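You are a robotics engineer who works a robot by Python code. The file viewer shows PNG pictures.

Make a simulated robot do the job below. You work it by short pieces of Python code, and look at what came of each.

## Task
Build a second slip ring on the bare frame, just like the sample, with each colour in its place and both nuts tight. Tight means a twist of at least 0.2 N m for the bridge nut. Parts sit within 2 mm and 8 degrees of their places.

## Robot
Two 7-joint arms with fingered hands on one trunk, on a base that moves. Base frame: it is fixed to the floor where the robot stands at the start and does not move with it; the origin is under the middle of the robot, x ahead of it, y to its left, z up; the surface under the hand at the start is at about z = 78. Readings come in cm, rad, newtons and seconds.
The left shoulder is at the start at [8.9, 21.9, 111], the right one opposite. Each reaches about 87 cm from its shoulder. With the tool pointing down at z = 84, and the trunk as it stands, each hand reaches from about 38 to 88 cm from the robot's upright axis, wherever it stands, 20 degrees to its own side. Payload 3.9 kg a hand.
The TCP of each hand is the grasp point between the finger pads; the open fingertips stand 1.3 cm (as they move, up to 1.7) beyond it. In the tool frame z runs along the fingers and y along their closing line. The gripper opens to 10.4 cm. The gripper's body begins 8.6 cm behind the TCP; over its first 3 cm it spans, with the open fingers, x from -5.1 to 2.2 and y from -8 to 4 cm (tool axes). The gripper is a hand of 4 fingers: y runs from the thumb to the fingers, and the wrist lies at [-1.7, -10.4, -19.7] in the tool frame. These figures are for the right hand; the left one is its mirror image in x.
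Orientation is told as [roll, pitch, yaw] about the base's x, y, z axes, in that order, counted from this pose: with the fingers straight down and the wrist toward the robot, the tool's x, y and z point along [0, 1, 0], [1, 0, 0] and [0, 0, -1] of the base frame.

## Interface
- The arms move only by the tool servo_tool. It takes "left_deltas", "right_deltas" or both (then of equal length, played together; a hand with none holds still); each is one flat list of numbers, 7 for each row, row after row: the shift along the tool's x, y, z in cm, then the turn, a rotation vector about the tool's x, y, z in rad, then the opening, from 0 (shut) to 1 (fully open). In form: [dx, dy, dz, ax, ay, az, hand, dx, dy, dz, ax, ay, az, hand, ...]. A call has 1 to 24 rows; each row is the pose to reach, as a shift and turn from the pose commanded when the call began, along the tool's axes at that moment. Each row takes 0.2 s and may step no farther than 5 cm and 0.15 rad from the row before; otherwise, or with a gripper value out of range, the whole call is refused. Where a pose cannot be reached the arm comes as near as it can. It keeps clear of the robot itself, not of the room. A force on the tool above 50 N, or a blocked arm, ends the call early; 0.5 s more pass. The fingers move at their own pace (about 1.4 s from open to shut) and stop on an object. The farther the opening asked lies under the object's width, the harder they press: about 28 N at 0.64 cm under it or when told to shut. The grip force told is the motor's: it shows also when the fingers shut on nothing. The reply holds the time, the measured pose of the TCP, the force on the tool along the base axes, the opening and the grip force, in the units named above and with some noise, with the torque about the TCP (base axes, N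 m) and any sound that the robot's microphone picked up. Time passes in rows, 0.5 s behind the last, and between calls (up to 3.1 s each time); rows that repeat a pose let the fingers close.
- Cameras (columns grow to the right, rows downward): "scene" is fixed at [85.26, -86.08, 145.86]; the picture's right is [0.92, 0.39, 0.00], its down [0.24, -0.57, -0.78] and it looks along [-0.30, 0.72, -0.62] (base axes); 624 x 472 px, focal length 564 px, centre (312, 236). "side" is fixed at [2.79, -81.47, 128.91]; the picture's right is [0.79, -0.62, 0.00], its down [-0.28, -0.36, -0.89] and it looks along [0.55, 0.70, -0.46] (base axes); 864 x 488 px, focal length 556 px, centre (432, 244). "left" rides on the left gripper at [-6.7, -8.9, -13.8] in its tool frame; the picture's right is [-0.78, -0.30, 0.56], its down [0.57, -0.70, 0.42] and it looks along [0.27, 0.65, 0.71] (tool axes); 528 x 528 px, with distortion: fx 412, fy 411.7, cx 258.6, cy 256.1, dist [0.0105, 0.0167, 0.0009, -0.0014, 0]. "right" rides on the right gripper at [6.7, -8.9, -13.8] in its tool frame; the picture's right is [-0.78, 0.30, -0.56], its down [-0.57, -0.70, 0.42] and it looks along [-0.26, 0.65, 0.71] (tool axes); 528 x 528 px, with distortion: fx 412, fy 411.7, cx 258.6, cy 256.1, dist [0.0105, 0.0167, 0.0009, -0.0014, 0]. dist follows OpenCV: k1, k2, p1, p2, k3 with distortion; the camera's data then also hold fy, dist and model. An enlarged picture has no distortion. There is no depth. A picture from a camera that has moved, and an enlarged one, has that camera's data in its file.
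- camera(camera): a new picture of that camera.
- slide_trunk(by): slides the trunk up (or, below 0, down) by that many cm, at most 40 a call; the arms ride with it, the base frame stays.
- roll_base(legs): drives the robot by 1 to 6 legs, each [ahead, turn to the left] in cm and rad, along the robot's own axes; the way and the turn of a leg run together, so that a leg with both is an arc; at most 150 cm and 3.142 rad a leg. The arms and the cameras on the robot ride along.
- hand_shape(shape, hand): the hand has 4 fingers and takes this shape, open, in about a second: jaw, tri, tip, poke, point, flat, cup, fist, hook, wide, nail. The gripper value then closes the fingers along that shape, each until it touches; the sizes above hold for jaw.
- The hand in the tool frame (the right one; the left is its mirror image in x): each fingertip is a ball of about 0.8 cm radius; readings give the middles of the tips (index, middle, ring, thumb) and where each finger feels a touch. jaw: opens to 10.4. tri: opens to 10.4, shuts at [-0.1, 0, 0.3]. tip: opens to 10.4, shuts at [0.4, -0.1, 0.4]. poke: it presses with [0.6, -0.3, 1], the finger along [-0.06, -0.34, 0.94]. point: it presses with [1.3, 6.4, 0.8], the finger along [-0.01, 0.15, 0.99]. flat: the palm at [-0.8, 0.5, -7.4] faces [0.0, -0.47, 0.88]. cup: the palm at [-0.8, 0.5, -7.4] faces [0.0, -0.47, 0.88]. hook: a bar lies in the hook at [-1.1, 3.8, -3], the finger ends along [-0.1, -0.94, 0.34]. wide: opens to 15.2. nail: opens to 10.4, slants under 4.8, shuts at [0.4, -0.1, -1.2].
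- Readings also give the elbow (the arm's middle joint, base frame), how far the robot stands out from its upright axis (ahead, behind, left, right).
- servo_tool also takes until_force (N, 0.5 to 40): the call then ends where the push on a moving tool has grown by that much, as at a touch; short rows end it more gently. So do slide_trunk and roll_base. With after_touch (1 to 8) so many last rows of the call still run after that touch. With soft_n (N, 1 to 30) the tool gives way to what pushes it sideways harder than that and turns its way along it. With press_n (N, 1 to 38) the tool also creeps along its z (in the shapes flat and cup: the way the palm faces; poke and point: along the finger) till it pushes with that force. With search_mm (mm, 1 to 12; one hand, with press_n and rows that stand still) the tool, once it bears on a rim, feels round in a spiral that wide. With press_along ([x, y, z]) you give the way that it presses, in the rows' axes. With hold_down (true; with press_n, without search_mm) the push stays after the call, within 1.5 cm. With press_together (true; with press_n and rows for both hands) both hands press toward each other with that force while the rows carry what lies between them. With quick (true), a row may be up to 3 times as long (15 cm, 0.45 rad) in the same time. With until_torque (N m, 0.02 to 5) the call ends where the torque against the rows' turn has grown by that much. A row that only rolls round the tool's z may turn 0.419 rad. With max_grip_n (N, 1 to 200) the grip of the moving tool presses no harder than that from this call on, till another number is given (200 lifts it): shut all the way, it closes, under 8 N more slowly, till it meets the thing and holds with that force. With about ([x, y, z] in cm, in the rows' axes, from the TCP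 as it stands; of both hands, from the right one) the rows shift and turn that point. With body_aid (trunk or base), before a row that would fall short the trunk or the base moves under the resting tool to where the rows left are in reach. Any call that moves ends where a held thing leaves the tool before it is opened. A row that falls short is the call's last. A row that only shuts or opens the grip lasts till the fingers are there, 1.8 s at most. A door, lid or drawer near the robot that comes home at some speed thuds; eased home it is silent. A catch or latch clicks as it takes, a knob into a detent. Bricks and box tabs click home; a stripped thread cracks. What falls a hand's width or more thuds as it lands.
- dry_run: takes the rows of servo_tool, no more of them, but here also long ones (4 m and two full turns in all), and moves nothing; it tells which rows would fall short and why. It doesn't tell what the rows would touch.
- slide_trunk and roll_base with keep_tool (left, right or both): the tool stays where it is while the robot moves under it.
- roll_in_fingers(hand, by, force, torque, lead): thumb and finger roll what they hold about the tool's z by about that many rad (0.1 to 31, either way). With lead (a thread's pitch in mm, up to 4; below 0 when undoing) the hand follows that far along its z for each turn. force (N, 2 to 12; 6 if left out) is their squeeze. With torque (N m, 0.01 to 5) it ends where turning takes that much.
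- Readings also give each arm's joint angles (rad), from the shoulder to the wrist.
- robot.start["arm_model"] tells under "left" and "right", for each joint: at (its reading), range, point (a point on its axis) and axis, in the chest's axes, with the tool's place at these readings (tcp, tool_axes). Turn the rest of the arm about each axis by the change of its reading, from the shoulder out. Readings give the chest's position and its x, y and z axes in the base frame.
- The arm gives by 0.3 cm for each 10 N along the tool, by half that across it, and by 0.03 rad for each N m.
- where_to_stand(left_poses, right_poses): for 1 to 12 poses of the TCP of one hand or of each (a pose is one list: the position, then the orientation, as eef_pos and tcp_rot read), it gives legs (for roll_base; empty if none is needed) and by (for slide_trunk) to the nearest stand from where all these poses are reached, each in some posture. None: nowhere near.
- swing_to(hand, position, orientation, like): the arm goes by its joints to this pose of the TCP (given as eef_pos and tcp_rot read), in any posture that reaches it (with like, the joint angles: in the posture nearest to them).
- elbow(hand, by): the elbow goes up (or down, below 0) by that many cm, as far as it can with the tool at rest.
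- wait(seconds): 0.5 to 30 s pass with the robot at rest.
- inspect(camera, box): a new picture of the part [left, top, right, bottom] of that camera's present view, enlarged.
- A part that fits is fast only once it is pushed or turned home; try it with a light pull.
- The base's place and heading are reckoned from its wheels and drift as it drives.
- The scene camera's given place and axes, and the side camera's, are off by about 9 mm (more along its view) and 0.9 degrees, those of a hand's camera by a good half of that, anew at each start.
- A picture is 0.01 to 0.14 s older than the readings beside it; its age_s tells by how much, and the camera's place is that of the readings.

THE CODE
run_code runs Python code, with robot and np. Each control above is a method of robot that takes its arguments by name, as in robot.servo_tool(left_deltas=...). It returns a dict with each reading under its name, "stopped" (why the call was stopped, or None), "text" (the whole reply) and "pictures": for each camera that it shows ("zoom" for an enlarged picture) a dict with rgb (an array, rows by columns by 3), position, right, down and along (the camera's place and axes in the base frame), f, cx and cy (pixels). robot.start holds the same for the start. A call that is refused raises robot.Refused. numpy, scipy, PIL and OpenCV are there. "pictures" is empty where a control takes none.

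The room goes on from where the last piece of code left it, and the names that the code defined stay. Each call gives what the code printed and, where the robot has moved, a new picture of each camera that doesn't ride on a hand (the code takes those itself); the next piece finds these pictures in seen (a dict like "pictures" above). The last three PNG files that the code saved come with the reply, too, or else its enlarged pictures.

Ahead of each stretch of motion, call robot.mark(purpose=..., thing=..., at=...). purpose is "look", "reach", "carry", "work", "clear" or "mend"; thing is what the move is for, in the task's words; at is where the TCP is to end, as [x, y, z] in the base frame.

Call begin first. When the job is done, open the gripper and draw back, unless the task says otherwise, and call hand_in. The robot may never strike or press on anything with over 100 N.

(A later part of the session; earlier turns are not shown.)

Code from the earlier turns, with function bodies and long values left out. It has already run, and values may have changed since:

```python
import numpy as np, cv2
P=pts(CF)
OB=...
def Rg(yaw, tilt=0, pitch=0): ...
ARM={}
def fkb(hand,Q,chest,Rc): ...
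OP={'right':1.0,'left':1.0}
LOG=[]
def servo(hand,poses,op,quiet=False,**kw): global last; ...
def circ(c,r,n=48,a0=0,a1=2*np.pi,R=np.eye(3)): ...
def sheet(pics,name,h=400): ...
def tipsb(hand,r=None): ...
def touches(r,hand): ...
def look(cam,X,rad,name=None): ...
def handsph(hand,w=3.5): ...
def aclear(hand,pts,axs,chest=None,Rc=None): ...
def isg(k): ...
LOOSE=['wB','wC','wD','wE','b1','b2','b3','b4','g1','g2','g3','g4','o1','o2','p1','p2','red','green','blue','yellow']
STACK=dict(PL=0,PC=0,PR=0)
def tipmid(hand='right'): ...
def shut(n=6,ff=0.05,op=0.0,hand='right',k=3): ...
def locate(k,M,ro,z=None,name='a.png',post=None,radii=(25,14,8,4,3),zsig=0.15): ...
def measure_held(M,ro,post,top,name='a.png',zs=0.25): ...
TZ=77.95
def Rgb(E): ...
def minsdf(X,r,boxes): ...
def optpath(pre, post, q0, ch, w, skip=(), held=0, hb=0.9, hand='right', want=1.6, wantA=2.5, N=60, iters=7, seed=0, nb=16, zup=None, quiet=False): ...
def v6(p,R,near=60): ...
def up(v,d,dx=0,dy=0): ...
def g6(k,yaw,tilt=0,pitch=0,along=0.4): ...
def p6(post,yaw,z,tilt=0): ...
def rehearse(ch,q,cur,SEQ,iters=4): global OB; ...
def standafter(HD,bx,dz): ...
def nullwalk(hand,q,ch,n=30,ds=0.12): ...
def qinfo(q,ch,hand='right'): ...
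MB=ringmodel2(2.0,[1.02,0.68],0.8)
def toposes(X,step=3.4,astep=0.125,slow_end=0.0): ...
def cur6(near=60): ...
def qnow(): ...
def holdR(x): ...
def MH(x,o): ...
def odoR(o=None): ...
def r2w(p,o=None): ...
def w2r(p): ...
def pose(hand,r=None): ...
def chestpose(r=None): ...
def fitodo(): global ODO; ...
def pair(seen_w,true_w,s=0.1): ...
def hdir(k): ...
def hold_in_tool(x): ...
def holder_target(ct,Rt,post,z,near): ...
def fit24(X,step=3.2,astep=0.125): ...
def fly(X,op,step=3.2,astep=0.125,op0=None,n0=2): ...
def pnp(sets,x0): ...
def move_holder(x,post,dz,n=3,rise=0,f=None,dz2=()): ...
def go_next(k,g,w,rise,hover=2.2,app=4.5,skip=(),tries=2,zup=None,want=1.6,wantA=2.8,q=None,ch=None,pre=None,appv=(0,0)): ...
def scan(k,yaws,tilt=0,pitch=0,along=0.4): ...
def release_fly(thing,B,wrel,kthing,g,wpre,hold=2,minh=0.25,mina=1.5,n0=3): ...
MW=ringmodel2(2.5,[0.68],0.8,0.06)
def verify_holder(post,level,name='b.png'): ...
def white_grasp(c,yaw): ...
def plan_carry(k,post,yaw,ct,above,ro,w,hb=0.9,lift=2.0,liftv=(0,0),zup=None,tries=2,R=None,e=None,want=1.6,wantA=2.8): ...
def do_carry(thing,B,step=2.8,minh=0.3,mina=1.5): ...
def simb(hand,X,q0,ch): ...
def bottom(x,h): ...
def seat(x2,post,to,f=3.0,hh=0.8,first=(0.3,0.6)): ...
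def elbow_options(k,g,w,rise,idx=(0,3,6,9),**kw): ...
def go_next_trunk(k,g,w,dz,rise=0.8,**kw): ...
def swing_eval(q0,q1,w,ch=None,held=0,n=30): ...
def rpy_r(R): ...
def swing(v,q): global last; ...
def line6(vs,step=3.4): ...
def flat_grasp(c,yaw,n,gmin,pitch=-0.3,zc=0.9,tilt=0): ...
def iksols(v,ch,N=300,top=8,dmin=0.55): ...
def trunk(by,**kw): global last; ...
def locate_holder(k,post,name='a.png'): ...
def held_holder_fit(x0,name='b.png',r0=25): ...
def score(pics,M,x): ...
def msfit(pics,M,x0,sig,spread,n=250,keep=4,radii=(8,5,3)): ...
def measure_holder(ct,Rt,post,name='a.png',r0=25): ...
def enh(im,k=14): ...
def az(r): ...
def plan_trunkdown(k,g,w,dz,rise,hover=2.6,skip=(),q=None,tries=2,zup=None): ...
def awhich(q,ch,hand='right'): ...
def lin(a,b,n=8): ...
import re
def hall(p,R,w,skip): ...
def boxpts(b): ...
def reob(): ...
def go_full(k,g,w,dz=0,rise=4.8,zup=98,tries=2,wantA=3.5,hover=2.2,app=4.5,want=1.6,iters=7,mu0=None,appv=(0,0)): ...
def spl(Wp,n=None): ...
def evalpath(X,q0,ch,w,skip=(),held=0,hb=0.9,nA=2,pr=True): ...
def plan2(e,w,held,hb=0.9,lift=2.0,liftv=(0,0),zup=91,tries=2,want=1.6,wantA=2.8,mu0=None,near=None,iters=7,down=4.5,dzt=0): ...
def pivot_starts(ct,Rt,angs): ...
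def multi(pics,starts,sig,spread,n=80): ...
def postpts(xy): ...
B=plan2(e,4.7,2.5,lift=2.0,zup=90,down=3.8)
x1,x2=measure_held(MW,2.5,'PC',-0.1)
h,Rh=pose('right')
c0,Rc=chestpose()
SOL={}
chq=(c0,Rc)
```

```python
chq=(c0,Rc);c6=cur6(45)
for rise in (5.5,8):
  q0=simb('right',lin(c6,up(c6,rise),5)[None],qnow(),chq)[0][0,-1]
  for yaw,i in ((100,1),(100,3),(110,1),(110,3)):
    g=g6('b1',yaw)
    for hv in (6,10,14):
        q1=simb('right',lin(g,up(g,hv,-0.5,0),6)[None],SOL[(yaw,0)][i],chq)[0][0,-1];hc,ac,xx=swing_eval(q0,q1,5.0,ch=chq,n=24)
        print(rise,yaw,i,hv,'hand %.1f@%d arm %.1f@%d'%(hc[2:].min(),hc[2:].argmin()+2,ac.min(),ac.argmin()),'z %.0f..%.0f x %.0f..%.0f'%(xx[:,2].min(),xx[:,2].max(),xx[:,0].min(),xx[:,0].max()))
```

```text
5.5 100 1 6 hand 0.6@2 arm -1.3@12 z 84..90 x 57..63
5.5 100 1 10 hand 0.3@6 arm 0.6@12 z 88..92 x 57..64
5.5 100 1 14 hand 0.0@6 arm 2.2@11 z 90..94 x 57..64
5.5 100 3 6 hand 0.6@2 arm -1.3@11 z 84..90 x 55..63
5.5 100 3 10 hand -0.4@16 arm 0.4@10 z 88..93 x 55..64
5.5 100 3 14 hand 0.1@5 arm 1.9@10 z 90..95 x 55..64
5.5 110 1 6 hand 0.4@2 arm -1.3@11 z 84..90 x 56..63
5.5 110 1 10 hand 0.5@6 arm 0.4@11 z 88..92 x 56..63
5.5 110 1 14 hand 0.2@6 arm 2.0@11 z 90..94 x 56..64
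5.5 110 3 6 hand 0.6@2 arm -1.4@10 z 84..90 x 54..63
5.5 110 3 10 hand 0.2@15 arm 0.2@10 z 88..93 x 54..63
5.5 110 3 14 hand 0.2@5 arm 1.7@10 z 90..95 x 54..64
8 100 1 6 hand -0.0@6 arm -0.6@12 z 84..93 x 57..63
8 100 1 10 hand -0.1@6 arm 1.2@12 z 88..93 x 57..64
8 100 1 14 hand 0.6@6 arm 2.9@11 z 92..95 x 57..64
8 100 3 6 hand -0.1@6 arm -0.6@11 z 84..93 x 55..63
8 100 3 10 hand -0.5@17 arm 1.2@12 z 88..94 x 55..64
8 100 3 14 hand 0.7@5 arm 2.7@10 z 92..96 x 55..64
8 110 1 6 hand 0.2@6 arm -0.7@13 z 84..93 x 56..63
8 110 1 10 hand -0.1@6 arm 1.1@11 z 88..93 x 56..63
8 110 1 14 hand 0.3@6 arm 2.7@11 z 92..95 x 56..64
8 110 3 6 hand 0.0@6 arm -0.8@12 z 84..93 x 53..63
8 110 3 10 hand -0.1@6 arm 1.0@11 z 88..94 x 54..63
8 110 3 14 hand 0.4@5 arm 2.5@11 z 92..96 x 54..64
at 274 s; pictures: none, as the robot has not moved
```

```python
g=g6('b1',102);nw=nullwalk('right',simb('right',lin(g,g,6)[None],SOL[(100,0)][3],chq)[0][0,-1],chq,n=8);qg=nw[0];print(qinfo(qg,chq))
for m6 in ([61,-21,94,60,0,0],[63,-17,96,75,0,0],[64,-12,96,90,0,0],[64,-6,95,100,0,0]):
    X=spl([c6,up(c6,4.8),m6]) if m6[1]<-20 else spl([c6,up(c6,4.8),[59.6,-23,92.6,50,0,0],m6]);E=evalpath(X,qnow(),chq,5.5,pr=False)
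    for hv in (8,11,14):
        q1=simb('right',lin(g,up(g,hv,-0.5,0),6)[None],qg,chq)[0][0,-1];hc,ac,xx=swing_eval(E['Q'][-1],q1,4.75,ch=chq,n=24)
        print(m6[:4],hv,'fly %.1f %.1f |'%(E['hc'][2:].min(),E['ac'].min()),'hand %.1f@%d arm %.1f@%d'%(hc.min(),hc.argmin(),ac.min(),ac.argmin()),'z %.0f..%.0f x %.0f..%.0f'%(xx[:,2].min(),xx[:,2].max(),xx[:,0].min(),xx[:,0].max()))
```

```text
q [ 0.66  1.   -1.36  1.64  1.38 -0.37 -0.5 ] elbow [ 56. -16. 119.] arm 4.8 lim 0.87
[61, -21, 94, 60] 8 fly 2.0 12.9 | hand 1.0@15 arm 1.8@12 z 86..94 x 56..64
[61, -21, 94, 60] 11 fly 2.0 12.9 | hand 1.0@17 arm 3.2@11 z 89..94 x 56..64
[61, -21, 94, 60] 14 fly 2.0 12.9 | hand 2.2@18 arm 4.4@10 z 92..96 x 56..64
[63, -17, 96, 75] 8 fly 2.0 12.9 | hand 2.1@17 arm 3.9@12 z 86..96 x 57..65
[63, -17, 96, 75] 11 fly 2.0 12.9 | hand 2.1@18 arm 5.2@11 z 89..96 x 58..65
[63, -17, 96, 75] 14 fly 2.0 12.9 | hand 3.2@19 arm 6.4@11 z 92..96 x 58..65
[64, -12, 96, 90] 8 fly 2.0 12.9 | hand 2.9@17 arm 5.2@12 z 86..96 x 58..65
[64, -12, 96, 90] 11 fly 2.0 12.9 | hand 2.7@19 arm 6.4@11 z 89..96 x 59..65
[64, -12, 96, 90] 14 fly 2.0 12.9 | hand 3.6@20 arm 7.6@10 z 92..96 x 59..65
[64, -6, 95, 100] 8 fly 2.1 12.9 | hand 3.1@17 arm 5.6@11 z 86..95 x 59..64
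[64, -6, 95, 100] 11 fly 2.1 12.9 | hand 2.9@19 arm 6.7@10 z 89..95 x 59..64
[64, -6, 95, 100] 14 fly 2.1 12.9 | hand 3.7@20 arm 7.7@9 z 92..95 x 59..64
at 274 s; pictures: none, as the robot has not moved
```

```python
X=spl([c6,up(c6,2.5),up(c6,5.0),[59.8,-22.6,93,51,0,0],[62.3,-17.5,95.5,72,0,0],[64,-11,96,91,0,0]]);E=evalpath(X,qnow(),chq,5.5,nA=4)
v1=up(g,5,-0.3,0);q1=simb('right',lin(g,v1,6)[None],qg,chq)[0][0,-1];hc,ac,xx=swing_eval(E['Q'][-1],q1,4.75,ch=chq,n=24);print(hc.round(1),ac.round(1),xx.round(0)[::3])
assert hc[:-3].min()>1.9 and hc.min()>1.3 and ac.min()>3
r=release_fly('white disc',E,6.5,'brass ring',g,4.75,n0=4)
hc,ac,xx=swing_eval(qnow(),q1,4.75,n=24);print(hc.round(1),ac.min())
assert hc[:-3].min()>1.8 and ac.min()>3
r=swing(v1,q1);print(qinfo(qnow(),chestpose()))
x=locate('b1',MB,2.0,z=78.77,zsig=0.03,post='PC')
```

```text
hc [0.3 1.6 2.  2.7 3.9 6.  6.  6.  6.  6.  6.  6.  6.  6.  6.  6. ] 
ac [9. 9. 9. 9. 9. 9. 9. 9. 9. 9. 9. 9. 9. 9. 9. 9.] 
lim 0.26 err 0.00 q [-0.59  0.76  0.52  2.11  1.49 -1.4  -1.04] elbow [ 33. -33. 115.] arm 16.1 lim 0.40
[6.  6.  6.  6.  6.  5.2 5.  5.  4.8 4.7 4.4 4.2 4.  3.8 3.7 3.7 3.7 3.9
 4.1 4.4 4.3 3.9 3.3 2.6] [16.1 14.2 12.5 11.   9.5  8.2  7.2  6.2  5.4  4.8  4.4  4.1  3.9  3.9
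  4.1  4.2  4.5  4.7  4.9  4.9  4.9  5.   5.2  5.4] [[ 64. -11.  96.]
 [ 64.  -2.  94.]
 [ 64.   7.  93.]
 [ 62.  13.  91.]
 [ 60.  18.  90.]
 [ 59.  21.  88.]
 [ 58.  22.  86.]
 [ 59.  22.  84.]]
t 278.6 stop None pos [63.52, -11.6, 96.14] rot [-0.2 -0.1 90.2] F [0.4, -0.2, 0.3] T [0.0, 0.02, 0.05] open 4.85 grip 0.1 tips [1.0, 3.01, -1.14] [-0.05, -3.32, -1.26] elb [31.65, -33.76, 114.46] q [-0.592, 0.744, 0.52, 2.128, 1.484, -1.403, -1.03] chest [11.04, 3.84, 131.81]
[] gap 4.82 miss [-0.03  0.16  0.14 -0.17 -0.17 -0.06]
q [-0.59  0.74  0.52  2.13  1.48 -1.4  -1.03] elbow [ 32. -33. 115.] arm 15.9 lim 0.39 [[1.0, 3.01, -1.14], [-1.07, -0.31, -4.62], [-3.06, -0.7, -5.37], [-0.05, -3.32, -1.26]]
[6.  6.  6.  6.  5.7 4.9 4.8 4.8 4.7 4.5 4.3 4.  3.8 3.6 3.5 3.5 3.6 3.8
 4.  4.3 4.4 3.9 3.4 2.6] 3.766326738677619
t 282.0 stop None pos [60.58, 19.74, 82.82] rot [-1.000e-01 -1.000e-01  1.015e+02] F [-0.1, -0.3, 0.9] T [-0.01, 0.01, 0.02] open 4.85 grip 0.1 tips [1.01, 3.04, -1.09] [-0.05, -3.32, -1.26] elb [56.52, -18.43, 122.29] q [0.686, 1.115, -1.349, 1.81, 1.307, -0.414, -0.361] chest [11.17, 3.72, 132.02]
q miss [ 0.01  0.   -0.02  0.   -0.    0.01  0.01] pose miss [ 0.08 -0.04 -0.03  0.11 -0.06 -0.06]
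q [ 0.69  1.12 -1.35  1.81  1.31 -0.41 -0.36] elbow [ 57. -18. 122.] arm 5.5 lim 0.70
b1 [ 6.0508e+01  2.0084e+01  7.8775e+01 -0.0000e+00  0.0000e+00 -0.0000e+00
  2.1000e-02] [0.72] was [60.53 20.27 78.78]
at 282 s; pictures: scene, side, a.png
```

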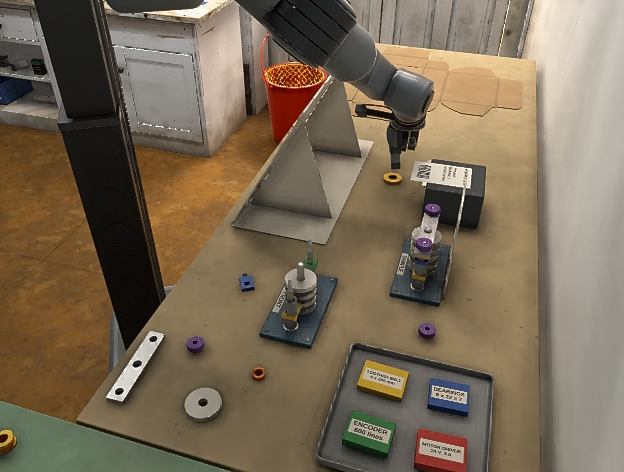

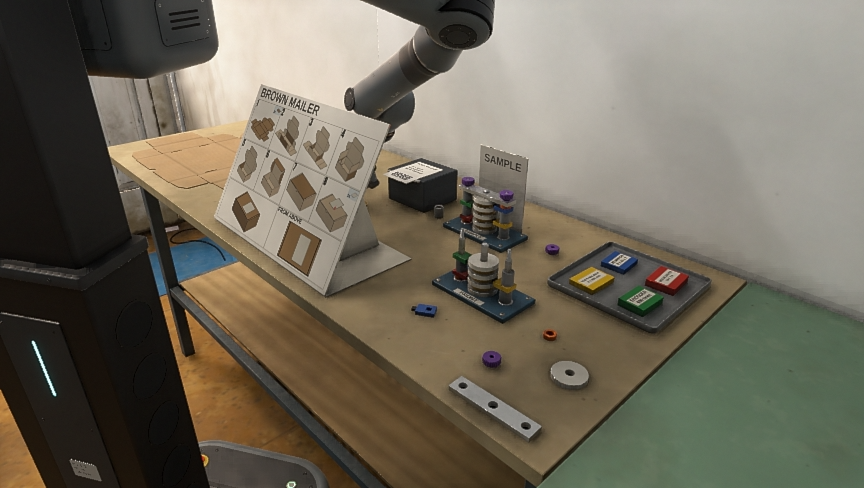

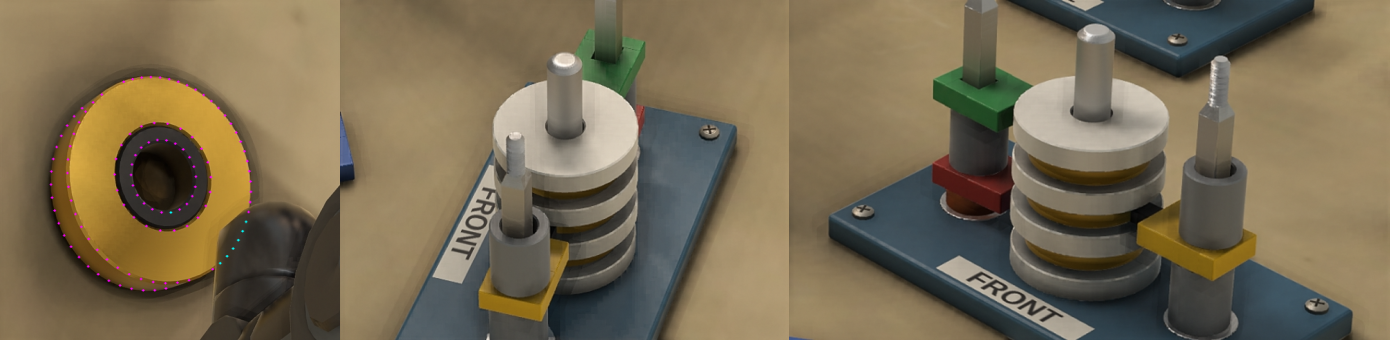

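```python
def descend2(c,R,f=3.0,zc=0.9):
    mid,_=tipmid();tgt=np.r_[c[:2],TZ+zc]-R@mid;h,Rh=pose('right');d=h[2]-tgt[2]
    zs=[z for z in np.arange(2.6+0.5*8,2.5,-0.5).tolist()+[2.1,1.6,1.15,0.7] if z<d-0.3]+[0.35,0.1,-0.15,-0.4,-0.65]
    ps=[(tgt+np.r_[(h-tgt)[:2]*np.clip((z-2.0)/max(d-2.0,0.1),0,1),z],R) for z in zs]
    r=servo('right',ps,OP['right'],until_force=f);t=tipsb('right');hts=t[[0,3],2]-TZ
    print(touches(r,'right'),hts.round(2),'off',((t[0]+t[3])[:2]/2-c[:2]).round(2),awhich(qnow(),chestpose()));return r,hts
c=x[:3].copy();r,hts=descend2(c,Rg(102,0,-1.0))
assert r['stopped'] and hts.max()<1.3
r=shut(6,ff=0.17);print(tipsb('right').round(2),r['right_gripper_force'],r['right_contact_force'])
a=look('right',c,3.2);sheet([a],'a.png',340)
```

```text
t 285.2 stop stopped in row 13 (right hand): the force on the tool changed by as much as was asked; the commanded pose now lies on the row's line, as far along as the tool got pos [60.71, 19.69, 77.69] rot [ 1.000e-01 -9.000e-01  1.016e+02] F [-0.2, 0.1, 1.2] T [-0.04, -0.03, 0.0] open 4.84 grip 0.1 tips [0.99, 3.03, -1.09] [0.13, -3.25, -1.33] elb [55.93, -16.49, 119.4] q [0.653, 1.002, -1.368, 1.637, 1.417, -0.354, -0.532] chest [11.17, 3.71, 132.01]
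['right_touch: [-, -, -, [0.58, -2.77, -0.4]]'] [0.88 1.02] off [-0.18  0.09] [('board', 4.9, 8), ('label', 7.5, 15)]
t 286.5 stop None pos [60.75, 19.78, 77.62] rot [ 1.000e-01 -9.000e-01  1.016e+02] F [-0.4, -0.8, 0.1] T [-0.03, 0.02, 0.01] open 3.55 grip 5.8 tips [0.93, 2.46, -1.19] [0.03, -2.69, -1.4] elb [55.97, -16.45, 119.23] q [0.653, 0.997, -1.368, 1.632, 1.419, -0.354, -0.534] chest [11.17, 3.7, 132.01]
['right_touch: [[0.88, 1.76, -1.22], -, -, [0.02, -1.96, -1.21]]'] gap 3.63
[[59.46 22.7  78.85]
 [61.97 20.38 82.57]
 [63.98 20.36 83.35]
 [61.43 17.85 78.98]] 5.8 [-0.4, -0.8, 0.1]
at 286 s; pictures: scene, side, a.png
```

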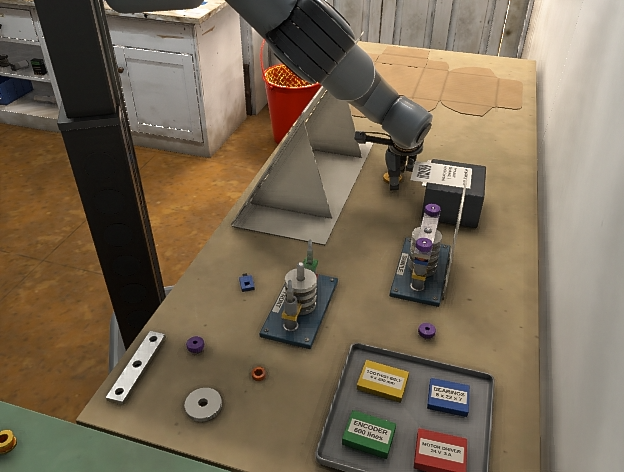

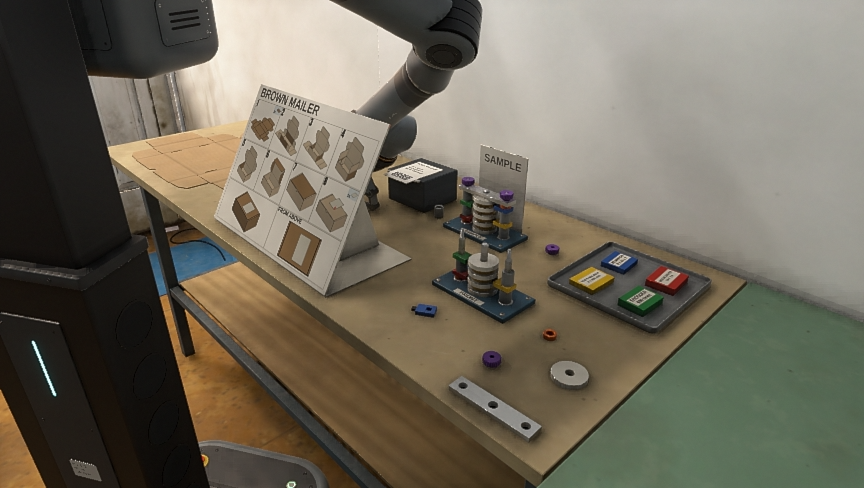

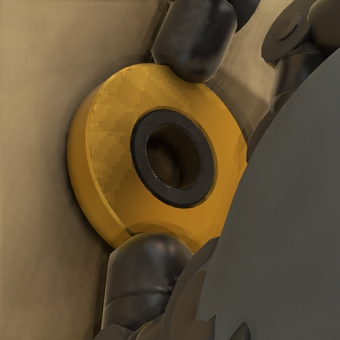

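```python
mid=tipmid()[0];ct=np.r_[mid[:2],-1.0];LOOSE.remove('b1');TF=reob()
Rp=Rg(45,0,6);e=np.r_[np.r_[P['PC'][:2],P['PC'][2]+2.4]-Rp@ct,45,0,6]
B=plan2(e,3.6,2.0,lift=2.4,zup=92,down=3.5,tries=3,want=2.0,wantA=3.2,near=80)
```

```text
hand start 1.1 mid 1.7 end 1.5 | arm 4.9@0/30 | lim 0.20 j4 | err 0.0 | zmax 93 | q [ 0.24  2.1  -1.64  2.21  1.73  0.37 -0.26]
hand start 1.1 mid 1.8 end 1.5 | arm 4.9@0/30 | lim 0.14 j4 | err 0.1 | zmax 93 | q [ 0.3   2.11 -1.69  2.21  1.72  0.36 -0.26]
hand start 1.1 mid 1.6 end 1.5 | arm 4.9@0/30 | lim 0.11 j3 | err 0.0 | zmax 93 | q [ 1.35  2.29 -2.46  2.08  2.63 -0.1  -1.33]
down q [ 0.24  1.98 -1.64  2.13  1.81  0.39 -0.34] elbow [ 48. -31. 141.] arm 14.0 lim 0.39 rows [23]
[[ 61.  21.  78. 102.   0.  -1.]
 [ 61.  20.  84. 102.  -0.  -1.]
 [ 62.  16.  88.  99.  -1.  -0.]
 [ 62.  10.  91.  94.  -1.   1.]
 [ 63.   3.  93.  87.  -1.   2.]
 [ 63.  -5.  93.  78.  -1.   3.]
 [ 62. -12.  92.  68.  -1.   4.]
 [ 61. -18.  92.  58.  -0.   5.]
 [ 60. -22.  92.  50.   0.   6.]
 [ 59. -24.  91.  45.   0.   6.]]
[1.1 1.6 1.7 2.4 2.7 3.1 3.6 3.2 2.9 2.8 2.7 2.6 2.4 2.3 2.9 4.  5.3 6.
 6.  5.1 4.4 3.8 3.5 3.4 3.3 3.4 3.4 3.2 2.6 1.5]
[4.9 5.4 5.6 5.8 5.9 6.  6.  6.  6.  6.  6.  6.  6.  6.  6.  6.  6.  6.
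 6.  6.  6.  6.  6.  6.  6.  6.  6.  6.  6.  6. ]
at 286 s; pictures: none, as the robot has not moved
```

```python
chq=chestpose();c6=cur6(100);qPC=np.array([-0.887,0.309,0.644,2.15,1.208,-1.065,-0.799])
def swing_full(q0,q1,w,held=0,n=24,ch=None):
    ch=ch or chestpose();Q=np.linspace(q0,q1,n);x,T,pts,axs=fkb('right',Q,*ch);S=handsph('right',w)
    if held: S=np.r_[S,np.c_[circ([0.45,-0.1,-0.7],max(held-0.45,0.1),10)[0],np.full(10,0.5)]]
    hc=minsdf(np.einsum('nij,kj->nki',T,S[:,:3])+x[:,None],S[:,3],list(OB.values()));ac=aclear('right',pts,axs,*ch);lean=np.degrees(np.arccos(-T[:,2,2]))
    return hc,ac,x,lean
for lift in (5,8):
  Xl=lin(c6,up(c6,lift,-0.3,0),5);q0=simb('right',Xl[None],qnow(),chq)[0][0,-1]
  for m6 in ([60.5,-21,94.5,58,0,4],[62,-18,95.5,68,0,3],[63,-14,96,80,0,2]):
    m6=np.array(m6,float);qm=simb('right',lin(e,m6,8)[None],qPC,chq)[0][0,-1];nw=nullwalk('right',qm,chq,n=10)
    for i in (0,4,8):
        if i in nw:
            hc,ac,xx,ln=swing_full(q0,nw[i],3.6,2.0);E=evalpath(spl([m6,(m6+up(e,2.0))/2+[0,-0.6,0.6,0,0,0],up(e,1.2),e]),nw[i],chq,3.6,held=2.0,pr=False)
            print(lift,m6[:4],i,'hand %.1f@%d arm %.1f lean %.0f'%(hc[1:].min(),hc[1:].argmin()+1,ac.min(),ln.max()),'z %.0f..%.0f'%(xx[:,2].min(),xx[:,2].max()),'| end',qinfo(E['Q'][-1],chq))
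```

```text
5 [ 60.5 -21.   94.5  58. ] 0 hand 0.8@17 arm 0.4 lean 18 z 83..95 | end q [-0.88  0.36  0.6   2.16  1.09 -1.11 -0.67] elbow [ 19. -30. 114.] arm 15.8 lim 0.28
5 [ 60.5 -21.   94.5  58. ] 4 hand -0.0@16 arm 0.0 lean 18 z 83..95 | end q [-0.89  0.38  0.59  2.16  1.09 -1.1  -0.66] elbow [ 19. -31. 115.] arm 16.2 lim 0.26
5 [ 62.  -18.   95.5  68. ] 0 hand 2.0@10 arm 1.6 lean 16 z 83..96 | end q [-0.88  0.36  0.59  2.16  1.09 -1.11 -0.67] elbow [ 19. -30. 114.] arm 15.8 lim 0.28
5 [ 62.  -18.   95.5  68. ] 4 hand 0.8@16 arm 1.5 lean 16 z 83..96 | end q [-0.89  0.38  0.59  2.16  1.1  -1.09 -0.66] elbow [ 19. -31. 115.] arm 16.3 lim 0.26
5 [ 63. -14.  96.  80.] 0 hand 2.6@9 arm 2.7 lean 13 z 83..96 | end q [-0.88  0.37  0.59  2.16  1.09 -1.11 -0.67] elbow [ 19. -30. 114.] arm 15.9 lim 0.28
5 [ 63. -14.  96.  80.] 4 hand 1.9@16 arm 2.8 lean 13 z 83..96 | end q [-0.89  0.38  0.59  2.16  1.09 -1.1  -0.66] elbow [ 19. -31. 115.] arm 16.2 lim 0.26
5 [ 63. -14.  96.  80.] 8 hand 1.7@6 arm 3.1 lean 12 z 83..96 | end q [-0.89  0.38  0.59  2.16  1.09 -1.09 -0.66] elbow [ 19. -31. 115.] arm 16.2 lim 0.26
8 [ 60.5 -21.   94.5  58. ] 0 hand 0.5@8 arm 1.8 lean 17 z 86..95 | end q [-0.88  0.36  0.6   2.16  1.09 -1.11 -0.67] elbow [ 19. -30. 114.] arm 15.8 lim 0.28
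8 [ 60.5 -21.   94.5  58. ] 4 hand -0.4@16 arm 1.4 lean 18 z 86..95 | end q [-0.89  0.38  0.59  2.16  1.09 -1.1  -0.66] elbow [ 19. -31. 115.] arm 16.2 lim 0.26
8 [ 62.  -18.   95.5  68. ] 0 hand 1.3@8 arm 3.0 lean 15 z 86..96 | end q [-0.88  0.36  0.59  2.16  1.09 -1.11 -0.67] elbow [ 19. -30. 114.] arm 15.8 lim 0.28
8 [ 62.  -18.   95.5  68. ] 4 hand 0.6@16 arm 2.9 lean 15 z 86..96 | end q [-0.89  0.38  0.59  2.16  1.1  -1.09 -0.66] elbow [ 19. -31. 115.] arm 16.3 lim 0.26
8 [ 63. -14.  96.  80.] 0 hand 2.0@7 arm 4.1 lean 12 z 86..96 | end q [-0.88  0.37  0.59  2.16  1.09 -1.11 -0.67] elbow [ 19. -30. 114.] arm 15.9 lim 0.28
8 [ 63. -14.  96.  80.] 4 hand 2.0@16 arm 4.3 lean 12 z 86..96 | end q [-0.89  0.38  0.59  2.16  1.09 -1.1  -0.66] elbow [ 19. -31. 115.] arm 16.2 lim 0.26
8 [ 63. -14.  96.  80.] 8 hand 1.8@14 arm 4.5 lean 12 z 86..96 | end q [-0.89  0.38  0.59  2.16  1.09 -1.09 -0.66] elbow [ 19. -31. 115.] arm 16.2 lim 0.26
at 286 s; pictures: none, as the robot has not moved
```

```python
robot.mark(purpose='carry',thing='brass ring',at=[float(v) for v in w2r(e[:3]-[0,0,4])])
h,Rh=pose('right');r=servo('right',[(h+[-0.05*z,0,z],Rh) for z in (0.4,1.1,1.9,3.0,4.3,5.5)],0.0);print(touches(r,'right'),tipmid())
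assert not r['stopped'] and r['right_gripper_force']>5 and tipmid()[1]>3.3
m6=np.array([63.2,-13.2,96,83,0,2.]);qm=simb('right',lin(e,m6,8)[None],qPC,chestpose())[0][0,-1];hc,ac,xx,ln=swing_full(qnow(),qm,3.6,2.0);print(hc.round(1),ac.min(),ln.max())
assert hc[1:].min()>2 and ac.min()>2.5
r=swing(m6,qm);print(touches(r,'right'))
assert not r['stopped'] and r['right_gripper_force']>4
X=spl([cur6(80),[61.2,-19.5,94.4,63,0,4],up(e,1.7,0.3,0.5),e]);E=evalpath(X,qnow(),chestpose(),3.6,held=2.0);assert E['hc'][:-2].min()>1.8
r=fly(X,0.0,2.8)
x1,x2=measure_held(MB,2.0,'PC',-0.4)
```

```text
t 288.2 stop None pos [60.39, 19.65, 83.13] rot [ 1.000e-01 -1.000e+00  1.016e+02] F [-0.8, -0.3, -0.8] T [0.02, -0.02, 0.01] open 3.4 grip 6.2 tips [0.93, 2.35, -1.24] [0.04, -2.56, -1.27] elb [56.28, -18.81, 122.32] q [0.668, 1.122, -1.328, 1.817, 1.328, -0.412, -0.387] chest [11.18, 3.71, 132.01]
['right_touch: [[0.94, 1.7, -1.24], -, -, [0.12, -1.97, -1.11]]'] (array([ 0.485, -0.105, -1.255]), np.float64(3.3901001993947983))
[2.5 3.7 4.4 4.3 3.8 3.4 3.1 2.9 2.8 2.7 2.8 3.  3.2 3.4 3.6 3.8 3.8 3.9
 4.  5.  6.  6.  6.  6. ] 3.233376428543405 11.826774902259144
t 291.5 stop None pos [62.69, -13.99, 95.97] rot [ 0.   1.7 82.5] F [0.3, 0.1, -0.6] T [0.0, -0.03, -0.01] open 3.25 grip 6.1 tips [0.8, 2.34, -1.08] [0.04, -2.56, -1.27] elb [29.25, -33.53, 114.84] q [-0.661, 0.688, 0.564, 2.173, 1.419, -1.374, -0.948] chest [11.18, 3.69, 132.06]
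q miss [-0.    0.    0.   -0.    0.01 -0.   -0.01] pose miss [-0.03 -0.04 -0.03  0.09  0.   -0.34]
['right_touch: [[0.75, 1.85, -0.89], -, -, [-0.45, -1.82, -0.57]]']
hc [6.  6.  6.  6.  6.  6.  6.  6.  4.  3.1 1.5] 
ac [9. 9. 9. 9. 9. 9. 9. 9. 9. 9. 9.] 
lim 0.27 err 0.00 q [-0.88  0.37  0.59  2.16  1.09 -1.11 -0.67] elbow [ 19. -30. 115.] arm 15.9 lim 0.27
t 293.5 stop None pos [58.03, -25.19, 88.93] rot [-0.3  6.5 44.5] F [-0.4, 0.7, -0.1] T [-0.01, 0.0, 0.0] open 3.25 grip 6.1 tips [0.8, 2.34, -1.08] [0.04, -2.56, -1.27] elb [18.54, -30.87, 114.7] q [-0.881, 0.377, 0.588, 2.162, 1.08, -1.103, -0.663] chest [11.2, 3.69, 132.06]
['right_touch: [[0.79, 1.88, -0.92], -, -, [-0.37, -1.91, -0.6]]'] gap 3.36 miss [ 0.12 -0.15 -0.03  0.08 -0.28  0.47]
hand  [ 5.8470e+01 -2.4126e+01  8.9630e+01  1.4000e-02 -3.3000e-02 -0.0000e+00
 -2.6000e-02] [0.81] tool [ 0.36  0.07 -0.71] offset [ 0.31 -0.12]
fixed [ 5.8216e+01 -2.4202e+01  8.9833e+01  6.0000e-03 -2.7000e-02  0.0000e+00
  1.9000e-02] [0.76, 0.64] offset [ 0.04 -0.21]
at 294 s; pictures: scene, side, a.png
```

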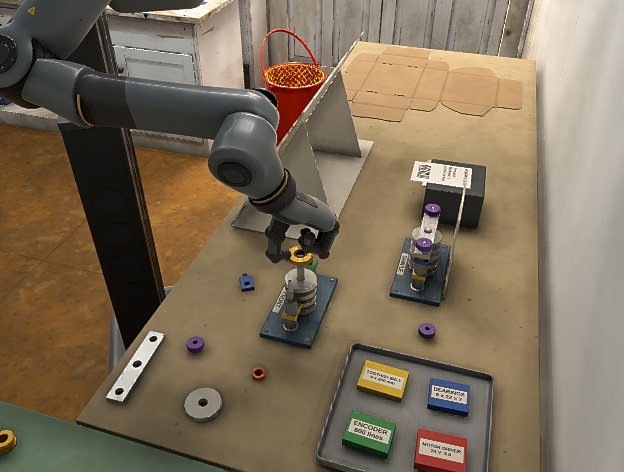

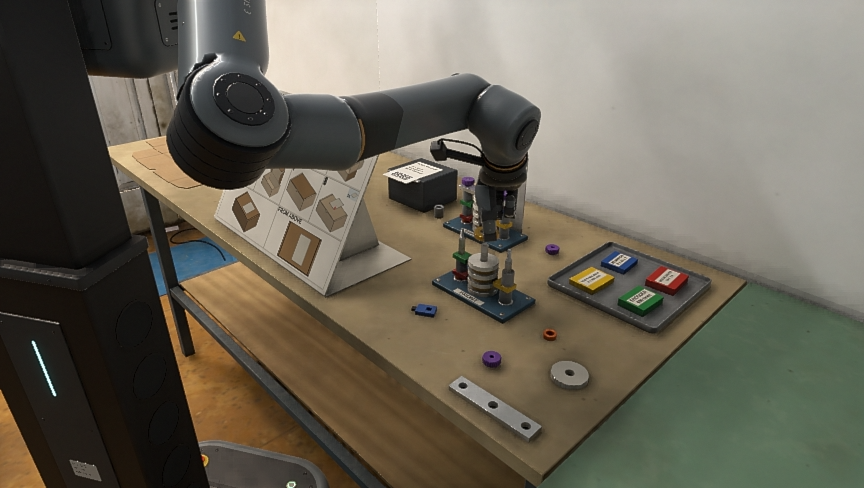

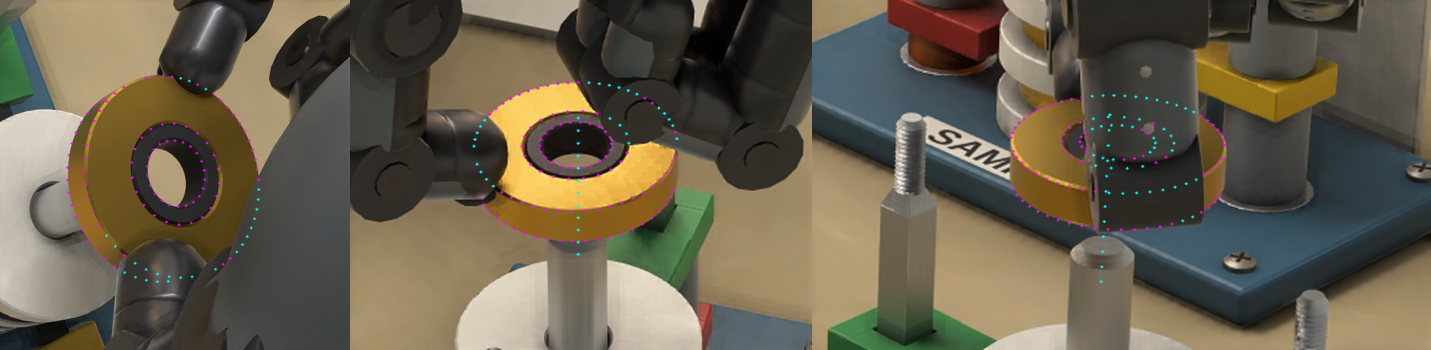

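```python
h,Rh=pose('right');robot.mark(purpose='carry',thing='brass ring',at=[float(v) for v in w2r(h+[0,0.2,-3.9])])
r=seat(x2,'PC',85.95,first=(0.3,0.7))
sheet([look('right',np.r_[P['PC'][:2],86],3.8),look('scene',np.r_[P['PC'][:2],85.5],5),look('side',np.r_[P['PC'][:2],85.5],5)],'a.png',360)
STACK['PC']=6.4;TF=reob()
chq=chestpose();c6=cur6(45);g=g6('g4',-3,-13.5,-2.0)
Q=simb('right',lin(g,g,8)[None],np.array([0.71,1.1,-1.67,1.7,0.29,-1.21,2.08]),chq)[0][0,-1];nwg=nullwalk('right',Q,chq,n=6)
for i,q in nwg.items(): print(i,qinfo(q,chq),awhich(q,chq))
for m6 in ([61,-19,94.5,35,-3,4],[63,-15,96,30,-5,3],[65,-12,97,20,-7,2],[64,-12,97,50,-5,2],[67,-16,97,15,-7,2]):
    m6=np.array(m6,float);X=spl([c6,up(c6,4.0),m6]);E=evalpath(X,qnow(),chq,4.5,pr=False)
    for hv,dy in ((10,0.8),(13,0.5)):
      for i in (0,2):
        q1=simb('right',lin(g,up(g,hv,-0.5,dy),8)[None],nwg[i],chq)[0][0,-1];hc,ac,xx,ln=swing_full(E['Q'][-1],q1,3.2)
        print(m6[:4],hv,i,'fly %.1f %.1f |'%(E['hc'][2:].min(),E['ac'].min()),'hand %.1f@%d arm %.1f@%d lean %.0f'%(hc.min(),hc.argmin(),ac.min(),ac.argmin(),ln.max()),'z %.0f..%.0f x %.0f..%.0f y %.0f'%(xx[:,2].min(),xx[:,2].max(),xx[:,0].min(),xx[:,0].max(),xx[:,1].max()))
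```

```text
t 295.8 stop None pos [57.87, -24.81, 85.13] rot [ 0.7  7.4 44.3] F [-0.2, -1.0, -0.3] T [0.01, -0.01, 0.0] open 3.24 grip 6.2 tips [0.8, 2.34, -1.08] [0.04, -2.56, -1.27] elb [18.86, -29.98, 113.48] q [-0.838, 0.375, 0.52, 2.068, 1.042, -1.061, -0.689] chest [11.18, 3.69, 132.06]
['right_touch: [[0.73, 1.74, -0.87], -, -, [-0.12, -1.97, -0.5]]'] went down 3.8
-5 q [ 0.39  1.02 -1.25  1.66  0.15 -1.26  1.86] elbow [ 53. -21. 117.] arm 0.2 lim 0.74 [('board', 0.2, 7), ('tri1b', 2.6, 12)]
-4 q [ 0.45  1.05 -1.33  1.66  0.18 -1.25  1.9 ] elbow [ 54. -20. 118.] arm 0.8 lim 0.75 [('board', 0.8, 7), ('tri1b', 2.8, 12)]
-3 q [ 0.52  1.07 -1.41  1.67  0.21 -1.24  1.95] elbow [ 55. -20. 119.] arm 1.4 lim 0.76 [('board', 1.4, 8), ('tri1b', 2.9, 12)]
-2 q [ 0.58  1.08 -1.5   1.68  0.23 -1.23  2.  ] elbow [ 56. -19. 120.] arm 1.8 lim 0.78 [('board', 1.8, 8), ('tri1b', 3.0, 12)]
-1 q [ 0.64  1.09 -1.58  1.68  0.26 -1.22  2.04] elbow [ 56. -18. 121.] arm 2.2 lim 0.79 [('board', 2.2, 8), ('tri1b', 3.2, 13)]
0 q [ 0.71  1.1  -1.67  1.69  0.28 -1.2   2.08] elbow [ 57. -18. 122.] arm 2.6 lim 0.80 [('board', 2.6, 9), ('tri1b', 3.2, 13)]
1 q [ 0.78  1.1  -1.75  1.69  0.31 -1.19  2.13] elbow [ 58. -17. 123.] arm 2.8 lim 0.81 [('board', 2.8, 9), ('tri1b', 3.2, 13)]
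2 q [ 0.84  1.1  -1.84  1.7   0.33 -1.17  2.17] elbow [ 58. -16. 123.] arm 3.1 lim 0.73 [('board', 3.1, 9), ('tri1b', 3.2, 13)]
3 q [ 0.91  1.09 -1.92  1.7   0.36 -1.15  2.22] elbow [ 59. -15. 124.] arm 3.3 lim 0.64 [('tri1b', 3.3, 13), ('board', 3.4, 9)]
4 q [ 0.97  1.08 -2.01  1.7   0.38 -1.13  2.26] elbow [ 59. -14. 125.] arm 3.3 lim 0.56 [('tri1b', 3.3, 13), ('board', 3.6, 10)]
5 q [ 1.04  1.06 -2.09  1.71  0.4  -1.11  2.31] elbow [ 60. -13. 126.] arm 3.4 lim 0.47 [('tri1b', 3.4, 13), ('board', 3.7, 10)]
[ 61.  -19.   94.5  35. ] 10 0 fly 1.9 13.0 | hand -0.0@16 arm -0.5@19 lean 23 z 87..95 x 55..71 y 18
[ 61.  -19.   94.5  35. ] 10 2 fly 1.9 13.0 | hand -1.6@17 arm -1.1@19 lean 24 z 87..95 x 53..71 y 20
[ 61.  -19.   94.5  35. ] 13 0 fly 1.9 13.0 | hand 1.3@17 arm 1.7@19 lean 21 z 90..95 x 56..71 y 18
[ 61.  -19.   94.5  35. ] 13 2 fly 1.9 13.0 | hand 0.2@18 arm 1.2@19 lean 22 z 89..95 x 53..71 y 20
[ 63. -15.  96.  30.] 10 0 fly 1.9 10.3 | hand -0.1@17 arm -0.6@19 lean 18 z 88..96 x 56..71 y 19
[ 63. -15.  96.  30.] 10 2 fly 1.9 10.3 | hand -1.4@17 arm -1.1@19 lean 19 z 87..96 x 53..71 y 22
[ 63. -15.  96.  30.] 13 0 fly 1.9 10.3 | hand 1.5@18 arm 1.7@20 lean 16 z 90..96 x 56..71 y 19
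[ 63. -15.  96.  30.] 13 2 fly 1.9 10.3 | hand 0.3@18 arm 1.3@20 lean 18 z 90..97 x 54..71 y 21
[ 65. -12.  97.  20.] 10 0 fly 1.9 7.8 | hand 0.2@17 arm -0.6@19 lean 14 z 88..97 x 57..71 y 21
[ 65. -12.  97.  20.] 10 2 fly 1.9 7.8 | hand -1.1@17 arm -1.1@19 lean 14 z 88..98 x 55..71 y 23
[ 65. -12.  97.  20.] 13 0 fly 1.9 7.8 | hand 1.8@18 arm 1.6@20 lean 14 z 91..98 x 58..71 y 20
[ 65. -12.  97.  20.] 13 2 fly 1.9 7.8 | hand 0.6@18 arm 1.3@20 lean 14 z 90..99 x 55..71 y 23
[ 64. -12.  97.  50.] 10 0 fly 2.0 11.9 | hand 0.6@16 arm 0.1@19 lean 20 z 88..97 x 57..71 y 17
[ 64. -12.  97.  50.] 10 2 fly 2.0 11.9 | hand -0.7@17 arm -0.5@19 lean 21 z 87..97 x 54..71 y 19
[ 64. -12.  97.  50.] 13 0 fly 2.0 11.9 | hand 1.8@17 arm 2.2@20 lean 19 z 90..97 x 57..71 y 16
[ 64. -12.  97.  50.] 13 2 fly 2.0 11.9 | hand 0.8@17 arm 1.8@19 lean 20 z 90..97 x 55..71 y 19
[ 67. -16.  97.  15.] 10 0 fly 1.9 9.1 | hand 1.8@17 arm 0.0@20 lean 14 z 88..97 x 60..71 y 20
[ 67. -16.  97.  15.] 10 2 fly 1.9 9.1 | hand 0.3@17 arm -0.5@19 lean 14 z 88..98 x 57..71 y 23
[ 67. -16.  97.  15.] 13 0 fly 1.9 9.1 | hand 3.1@18 arm 2.2@20 lean 14 z 91..98 x 60..71 y 20
[ 67. -16.  97.  15.] 13 2 fly 1.9 9.1 | hand 1.8@18 arm 1.8@20 lean 14 z 91..99 x 58..71 y 23
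at 296 s; pictures: scene, side, a.png
```

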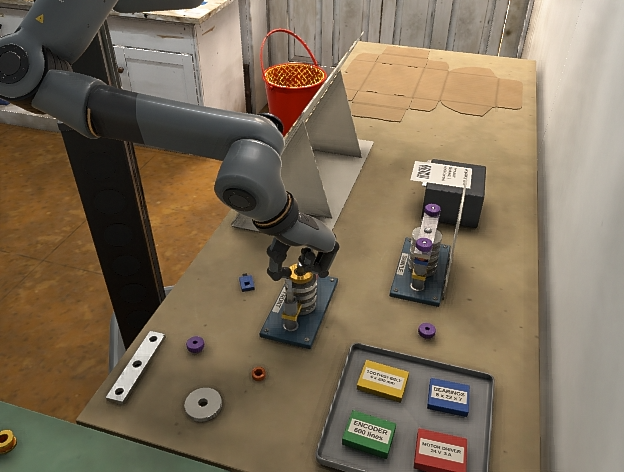

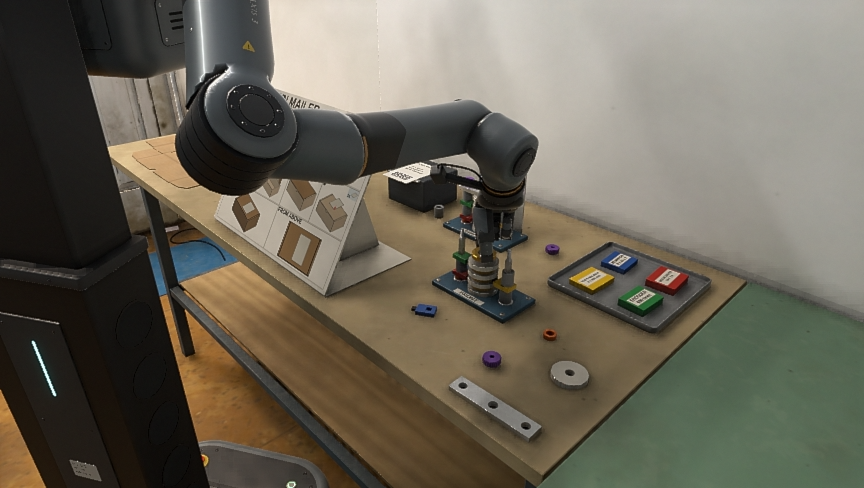

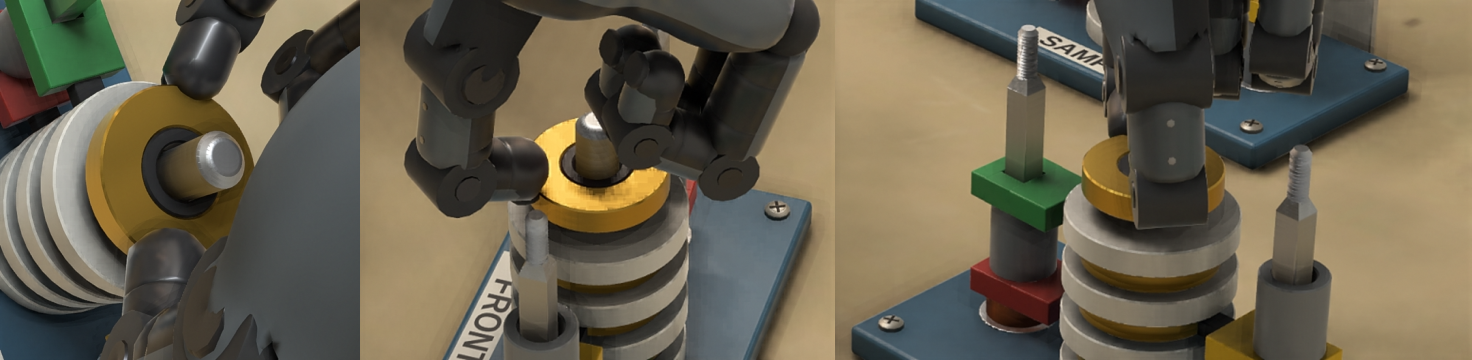

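```python
for m6 in ([70,3,94,0,-11,-1.5],[69,0,95,3,-10,-1],[67.5,-4,95,8,-9,0]):
    m6=np.array(m6,float);X=spl([c6,up(c6,2.2),up(c6,4.4),[60,-21.5,92.3,40,-1,6],[63.5,-14,95,25,-4,3.5],m6]);E=evalpath(X,qnow(),chq,4.5,pr=False)
    nw=nullwalk('right',E['Q'][-1],chq,n=40);print(m6,'fly %.1f %.1f'%(E['hc'][2:].min(),E['ac'].min()))
    for i,q in nw.items():
        if i>=0 and i%4==0:
            Xd=spl([m6,up(g,10,-0.4,0.6),up(g,5,-0.1,0.3),up(g,2.2),g]) if m6[1]>2 else spl([m6,up(g,13.5,-1.2,-1),up(g,9,-0.3,0.6),up(g,5,-0.1,0.3),up(g,2.2),g]);E2=evalpath(Xd,q,chq,3.2,('g4',),pr=False)
            print('  ',i,qinfo(q,chq),'-> hand %.1f arm %.1f lim %.2f'%(E2['hc'].min(),E2['ac'].min(),E2['lim']))
```

```text
[ 70.    3.   94.    0.  -11.   -1.5] fly 2.0 -0.5
   0 q [-0.15  0.13 -0.08  2.02 -0.45 -1.45  0.64] elbow [ 32. -13. 103.] arm -0.5 lim 0.49 -> hand 1.0 arm -4.2 lim 0.49
   4 q [-0.16  0.44 -0.23  2.06 -0.25 -1.53  0.89] elbow [ 36. -20. 106.] arm -0.3 lim 0.46 -> hand 1.0 arm -4.2 lim 0.46
   8 q [-0.13  0.75 -0.37  2.1  -0.06 -1.55  1.16] elbow [ 42. -25. 110.] arm 0.9 lim 0.42 -> hand 1.0 arm -4.3 lim 0.42
   12 q [-0.03  1.05 -0.55  2.14  0.12 -1.51  1.42] elbow [ 47. -27. 116.] arm 3.3 lim 0.38 -> hand 1.0 arm -2.9 lim 0.38
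   16 q [ 0.14  1.29 -0.8   2.17  0.26 -1.45  1.64] elbow [ 51. -28. 123.] arm 3.7 lim 0.34 -> hand 1.0 arm -1.2 lim 0.34
   20 q [ 0.41  1.44 -1.11  2.2   0.34 -1.38  1.81] elbow [ 54. -27. 127.] arm 3.9 lim 0.31 -> hand 1.0 arm 0.4 lim 0.31
   24 q [ 0.7   1.51 -1.45  2.22  0.38 -1.32  1.93] elbow [ 56. -25. 131.] arm 4.2 lim 0.29 -> hand 1.0 arm 2.1 lim 0.29
   28 q [ 1.01  1.52 -1.8   2.23  0.4  -1.26  2.03] elbow [ 57. -23. 134.] arm 4.4 lim 0.29 -> hand 1.0 arm 2.5 lim 0.29
   32 q [ 1.32  1.49 -2.14  2.22  0.42 -1.2   2.13] elbow [ 58. -21. 137.] arm 4.7 lim 0.29 -> hand 1.0 arm 2.7 lim 0.29
   36 q [ 1.61  1.4  -2.48  2.22  0.45 -1.12  2.26] elbow [ 59. -18. 140.] arm 5.1 lim 0.09 -> hand 1.0 arm 2.9 lim 0.24
[ 69.   0.  95.   3. -10.  -1.] fly 1.9 1.2
   0 q [-0.24  0.16 -0.03  2.13 -0.35 -1.43  0.55] elbow [ 30. -16. 104.] arm 1.2 lim 0.38 -> hand 1.0 arm -4.1 lim 0.38
   4 q [-0.27  0.48 -0.16  2.16 -0.18 -1.48  0.83] elbow [ 34. -23. 107.] arm 1.4 lim 0.35 -> hand 1.0 arm -4.1 lim 0.35
   8 q [-0.27  0.81 -0.28  2.2  -0.01 -1.47  1.11] elbow [ 40. -28. 112.] arm 2.5 lim 0.32 -> hand 1.0 arm -4.3 lim 0.32
   12 q [-0.21  1.13 -0.42  2.23  0.14 -1.42  1.38] elbow [ 45. -31. 118.] arm 3.9 lim 0.28 -> hand 1.0 arm -3.0 lim 0.28
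   16 q [-0.06  1.4  -0.64  2.26  0.26 -1.34  1.63] elbow [ 49. -31. 125.] arm 4.0 lim 0.25 -> hand 1.0 arm -1.6 lim 0.25
   20 q [ 0.2   1.57 -0.95  2.29  0.31 -1.27  1.79] elbow [ 52. -29. 130.] arm 4.2 lim 0.23 -> hand 1.0 arm -0.3 lim 0.23
   24 q [ 0.51  1.64 -1.29  2.3   0.32 -1.22  1.89] elbow [ 53. -28. 133.] arm 4.4 lim 0.21 -> hand 1.0 arm 1.4 lim 0.21
   28 q [ 0.82  1.67 -1.65  2.31  0.32 -1.18  1.97] elbow [ 54. -27. 135.] arm 4.6 lim 0.20 -> hand 1.0 arm 2.4 lim 0.20
   32 q [ 1.14  1.66 -2.    2.31  0.31 -1.15  2.04] elbow [ 55. -25. 137.] arm 4.8 lim 0.21 -> hand 1.0 arm 2.6 lim 0.21
   36 q [ 1.45  1.62 -2.34  2.3   0.31 -1.1   2.12] elbow [ 56. -24. 139.] arm 5.0 lim 0.22 -> hand 1.0 arm 2.8 lim 0.22
[67.5 -4.  95.   8.  -9.   0. ] fly 1.9 2.5
   0 q [-0.37  0.18  0.04  2.24 -0.2  -1.37  0.43] elbow [ 27. -19. 105.] arm 2.5 lim 0.27 -> hand 1.0 arm -4.2 lim 0.27
   4 q [-0.44  0.52 -0.05  2.26 -0.07 -1.36  0.73] elbow [ 31. -26. 108.] arm 2.9 lim 0.25 -> hand 1.0 arm -4.2 lim 0.25
   8 q [-0.47  0.85 -0.14  2.28  0.05 -1.32  1.02] elbow [ 36. -32. 114.] arm 3.5 lim 0.23 -> hand 1.0 arm -4.3 lim 0.23
   12 q [-0.48  1.19 -0.23  2.3   0.15 -1.24  1.32] elbow [ 41. -34. 122.] arm 3.5 lim 0.21 -> hand 1.0 arm -3.1 lim 0.21
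   16 q [-0.42  1.52 -0.38  2.32  0.22 -1.14  1.61] elbow [ 46. -34. 129.] arm 3.7 lim 0.19 -> hand 1.0 arm -1.9 lim 0.19
   20 q [-0.19  1.72 -0.66  2.34  0.24 -1.06  1.81] elbow [ 49. -32. 134.] arm 3.9 lim 0.17 -> hand 1.0 arm -1.2 lim 0.17
   24 q [ 0.12  1.8  -1.01  2.35  0.22 -1.02  1.89] elbow [ 50. -31. 136.] arm 4.1 lim 0.16 -> hand 1.0 arm -0.1 lim 0.16
   28 q [ 0.44  1.82 -1.36  2.36  0.2  -1.01  1.93] elbow [ 51. -30. 137.] arm 4.2 lim 0.15 -> hand 1.0 arm 1.5 lim 0.15
   32 q [ 0.76  1.83 -1.71  2.36  0.17 -1.    1.97] elbow [ 51. -29. 138.] arm 4.2 lim 0.15 -> hand 1.0 arm 2.4 lim 0.15
   36 q [ 1.09  1.83 -2.06  2.36  0.15 -0.99  2.  ] elbow [ 52. -29. 139.] arm 4.3 lim 0.16 -> hand 1.0 arm 2.6 lim 0.16
at 296 s; pictures: none, as the robot has not moved
```

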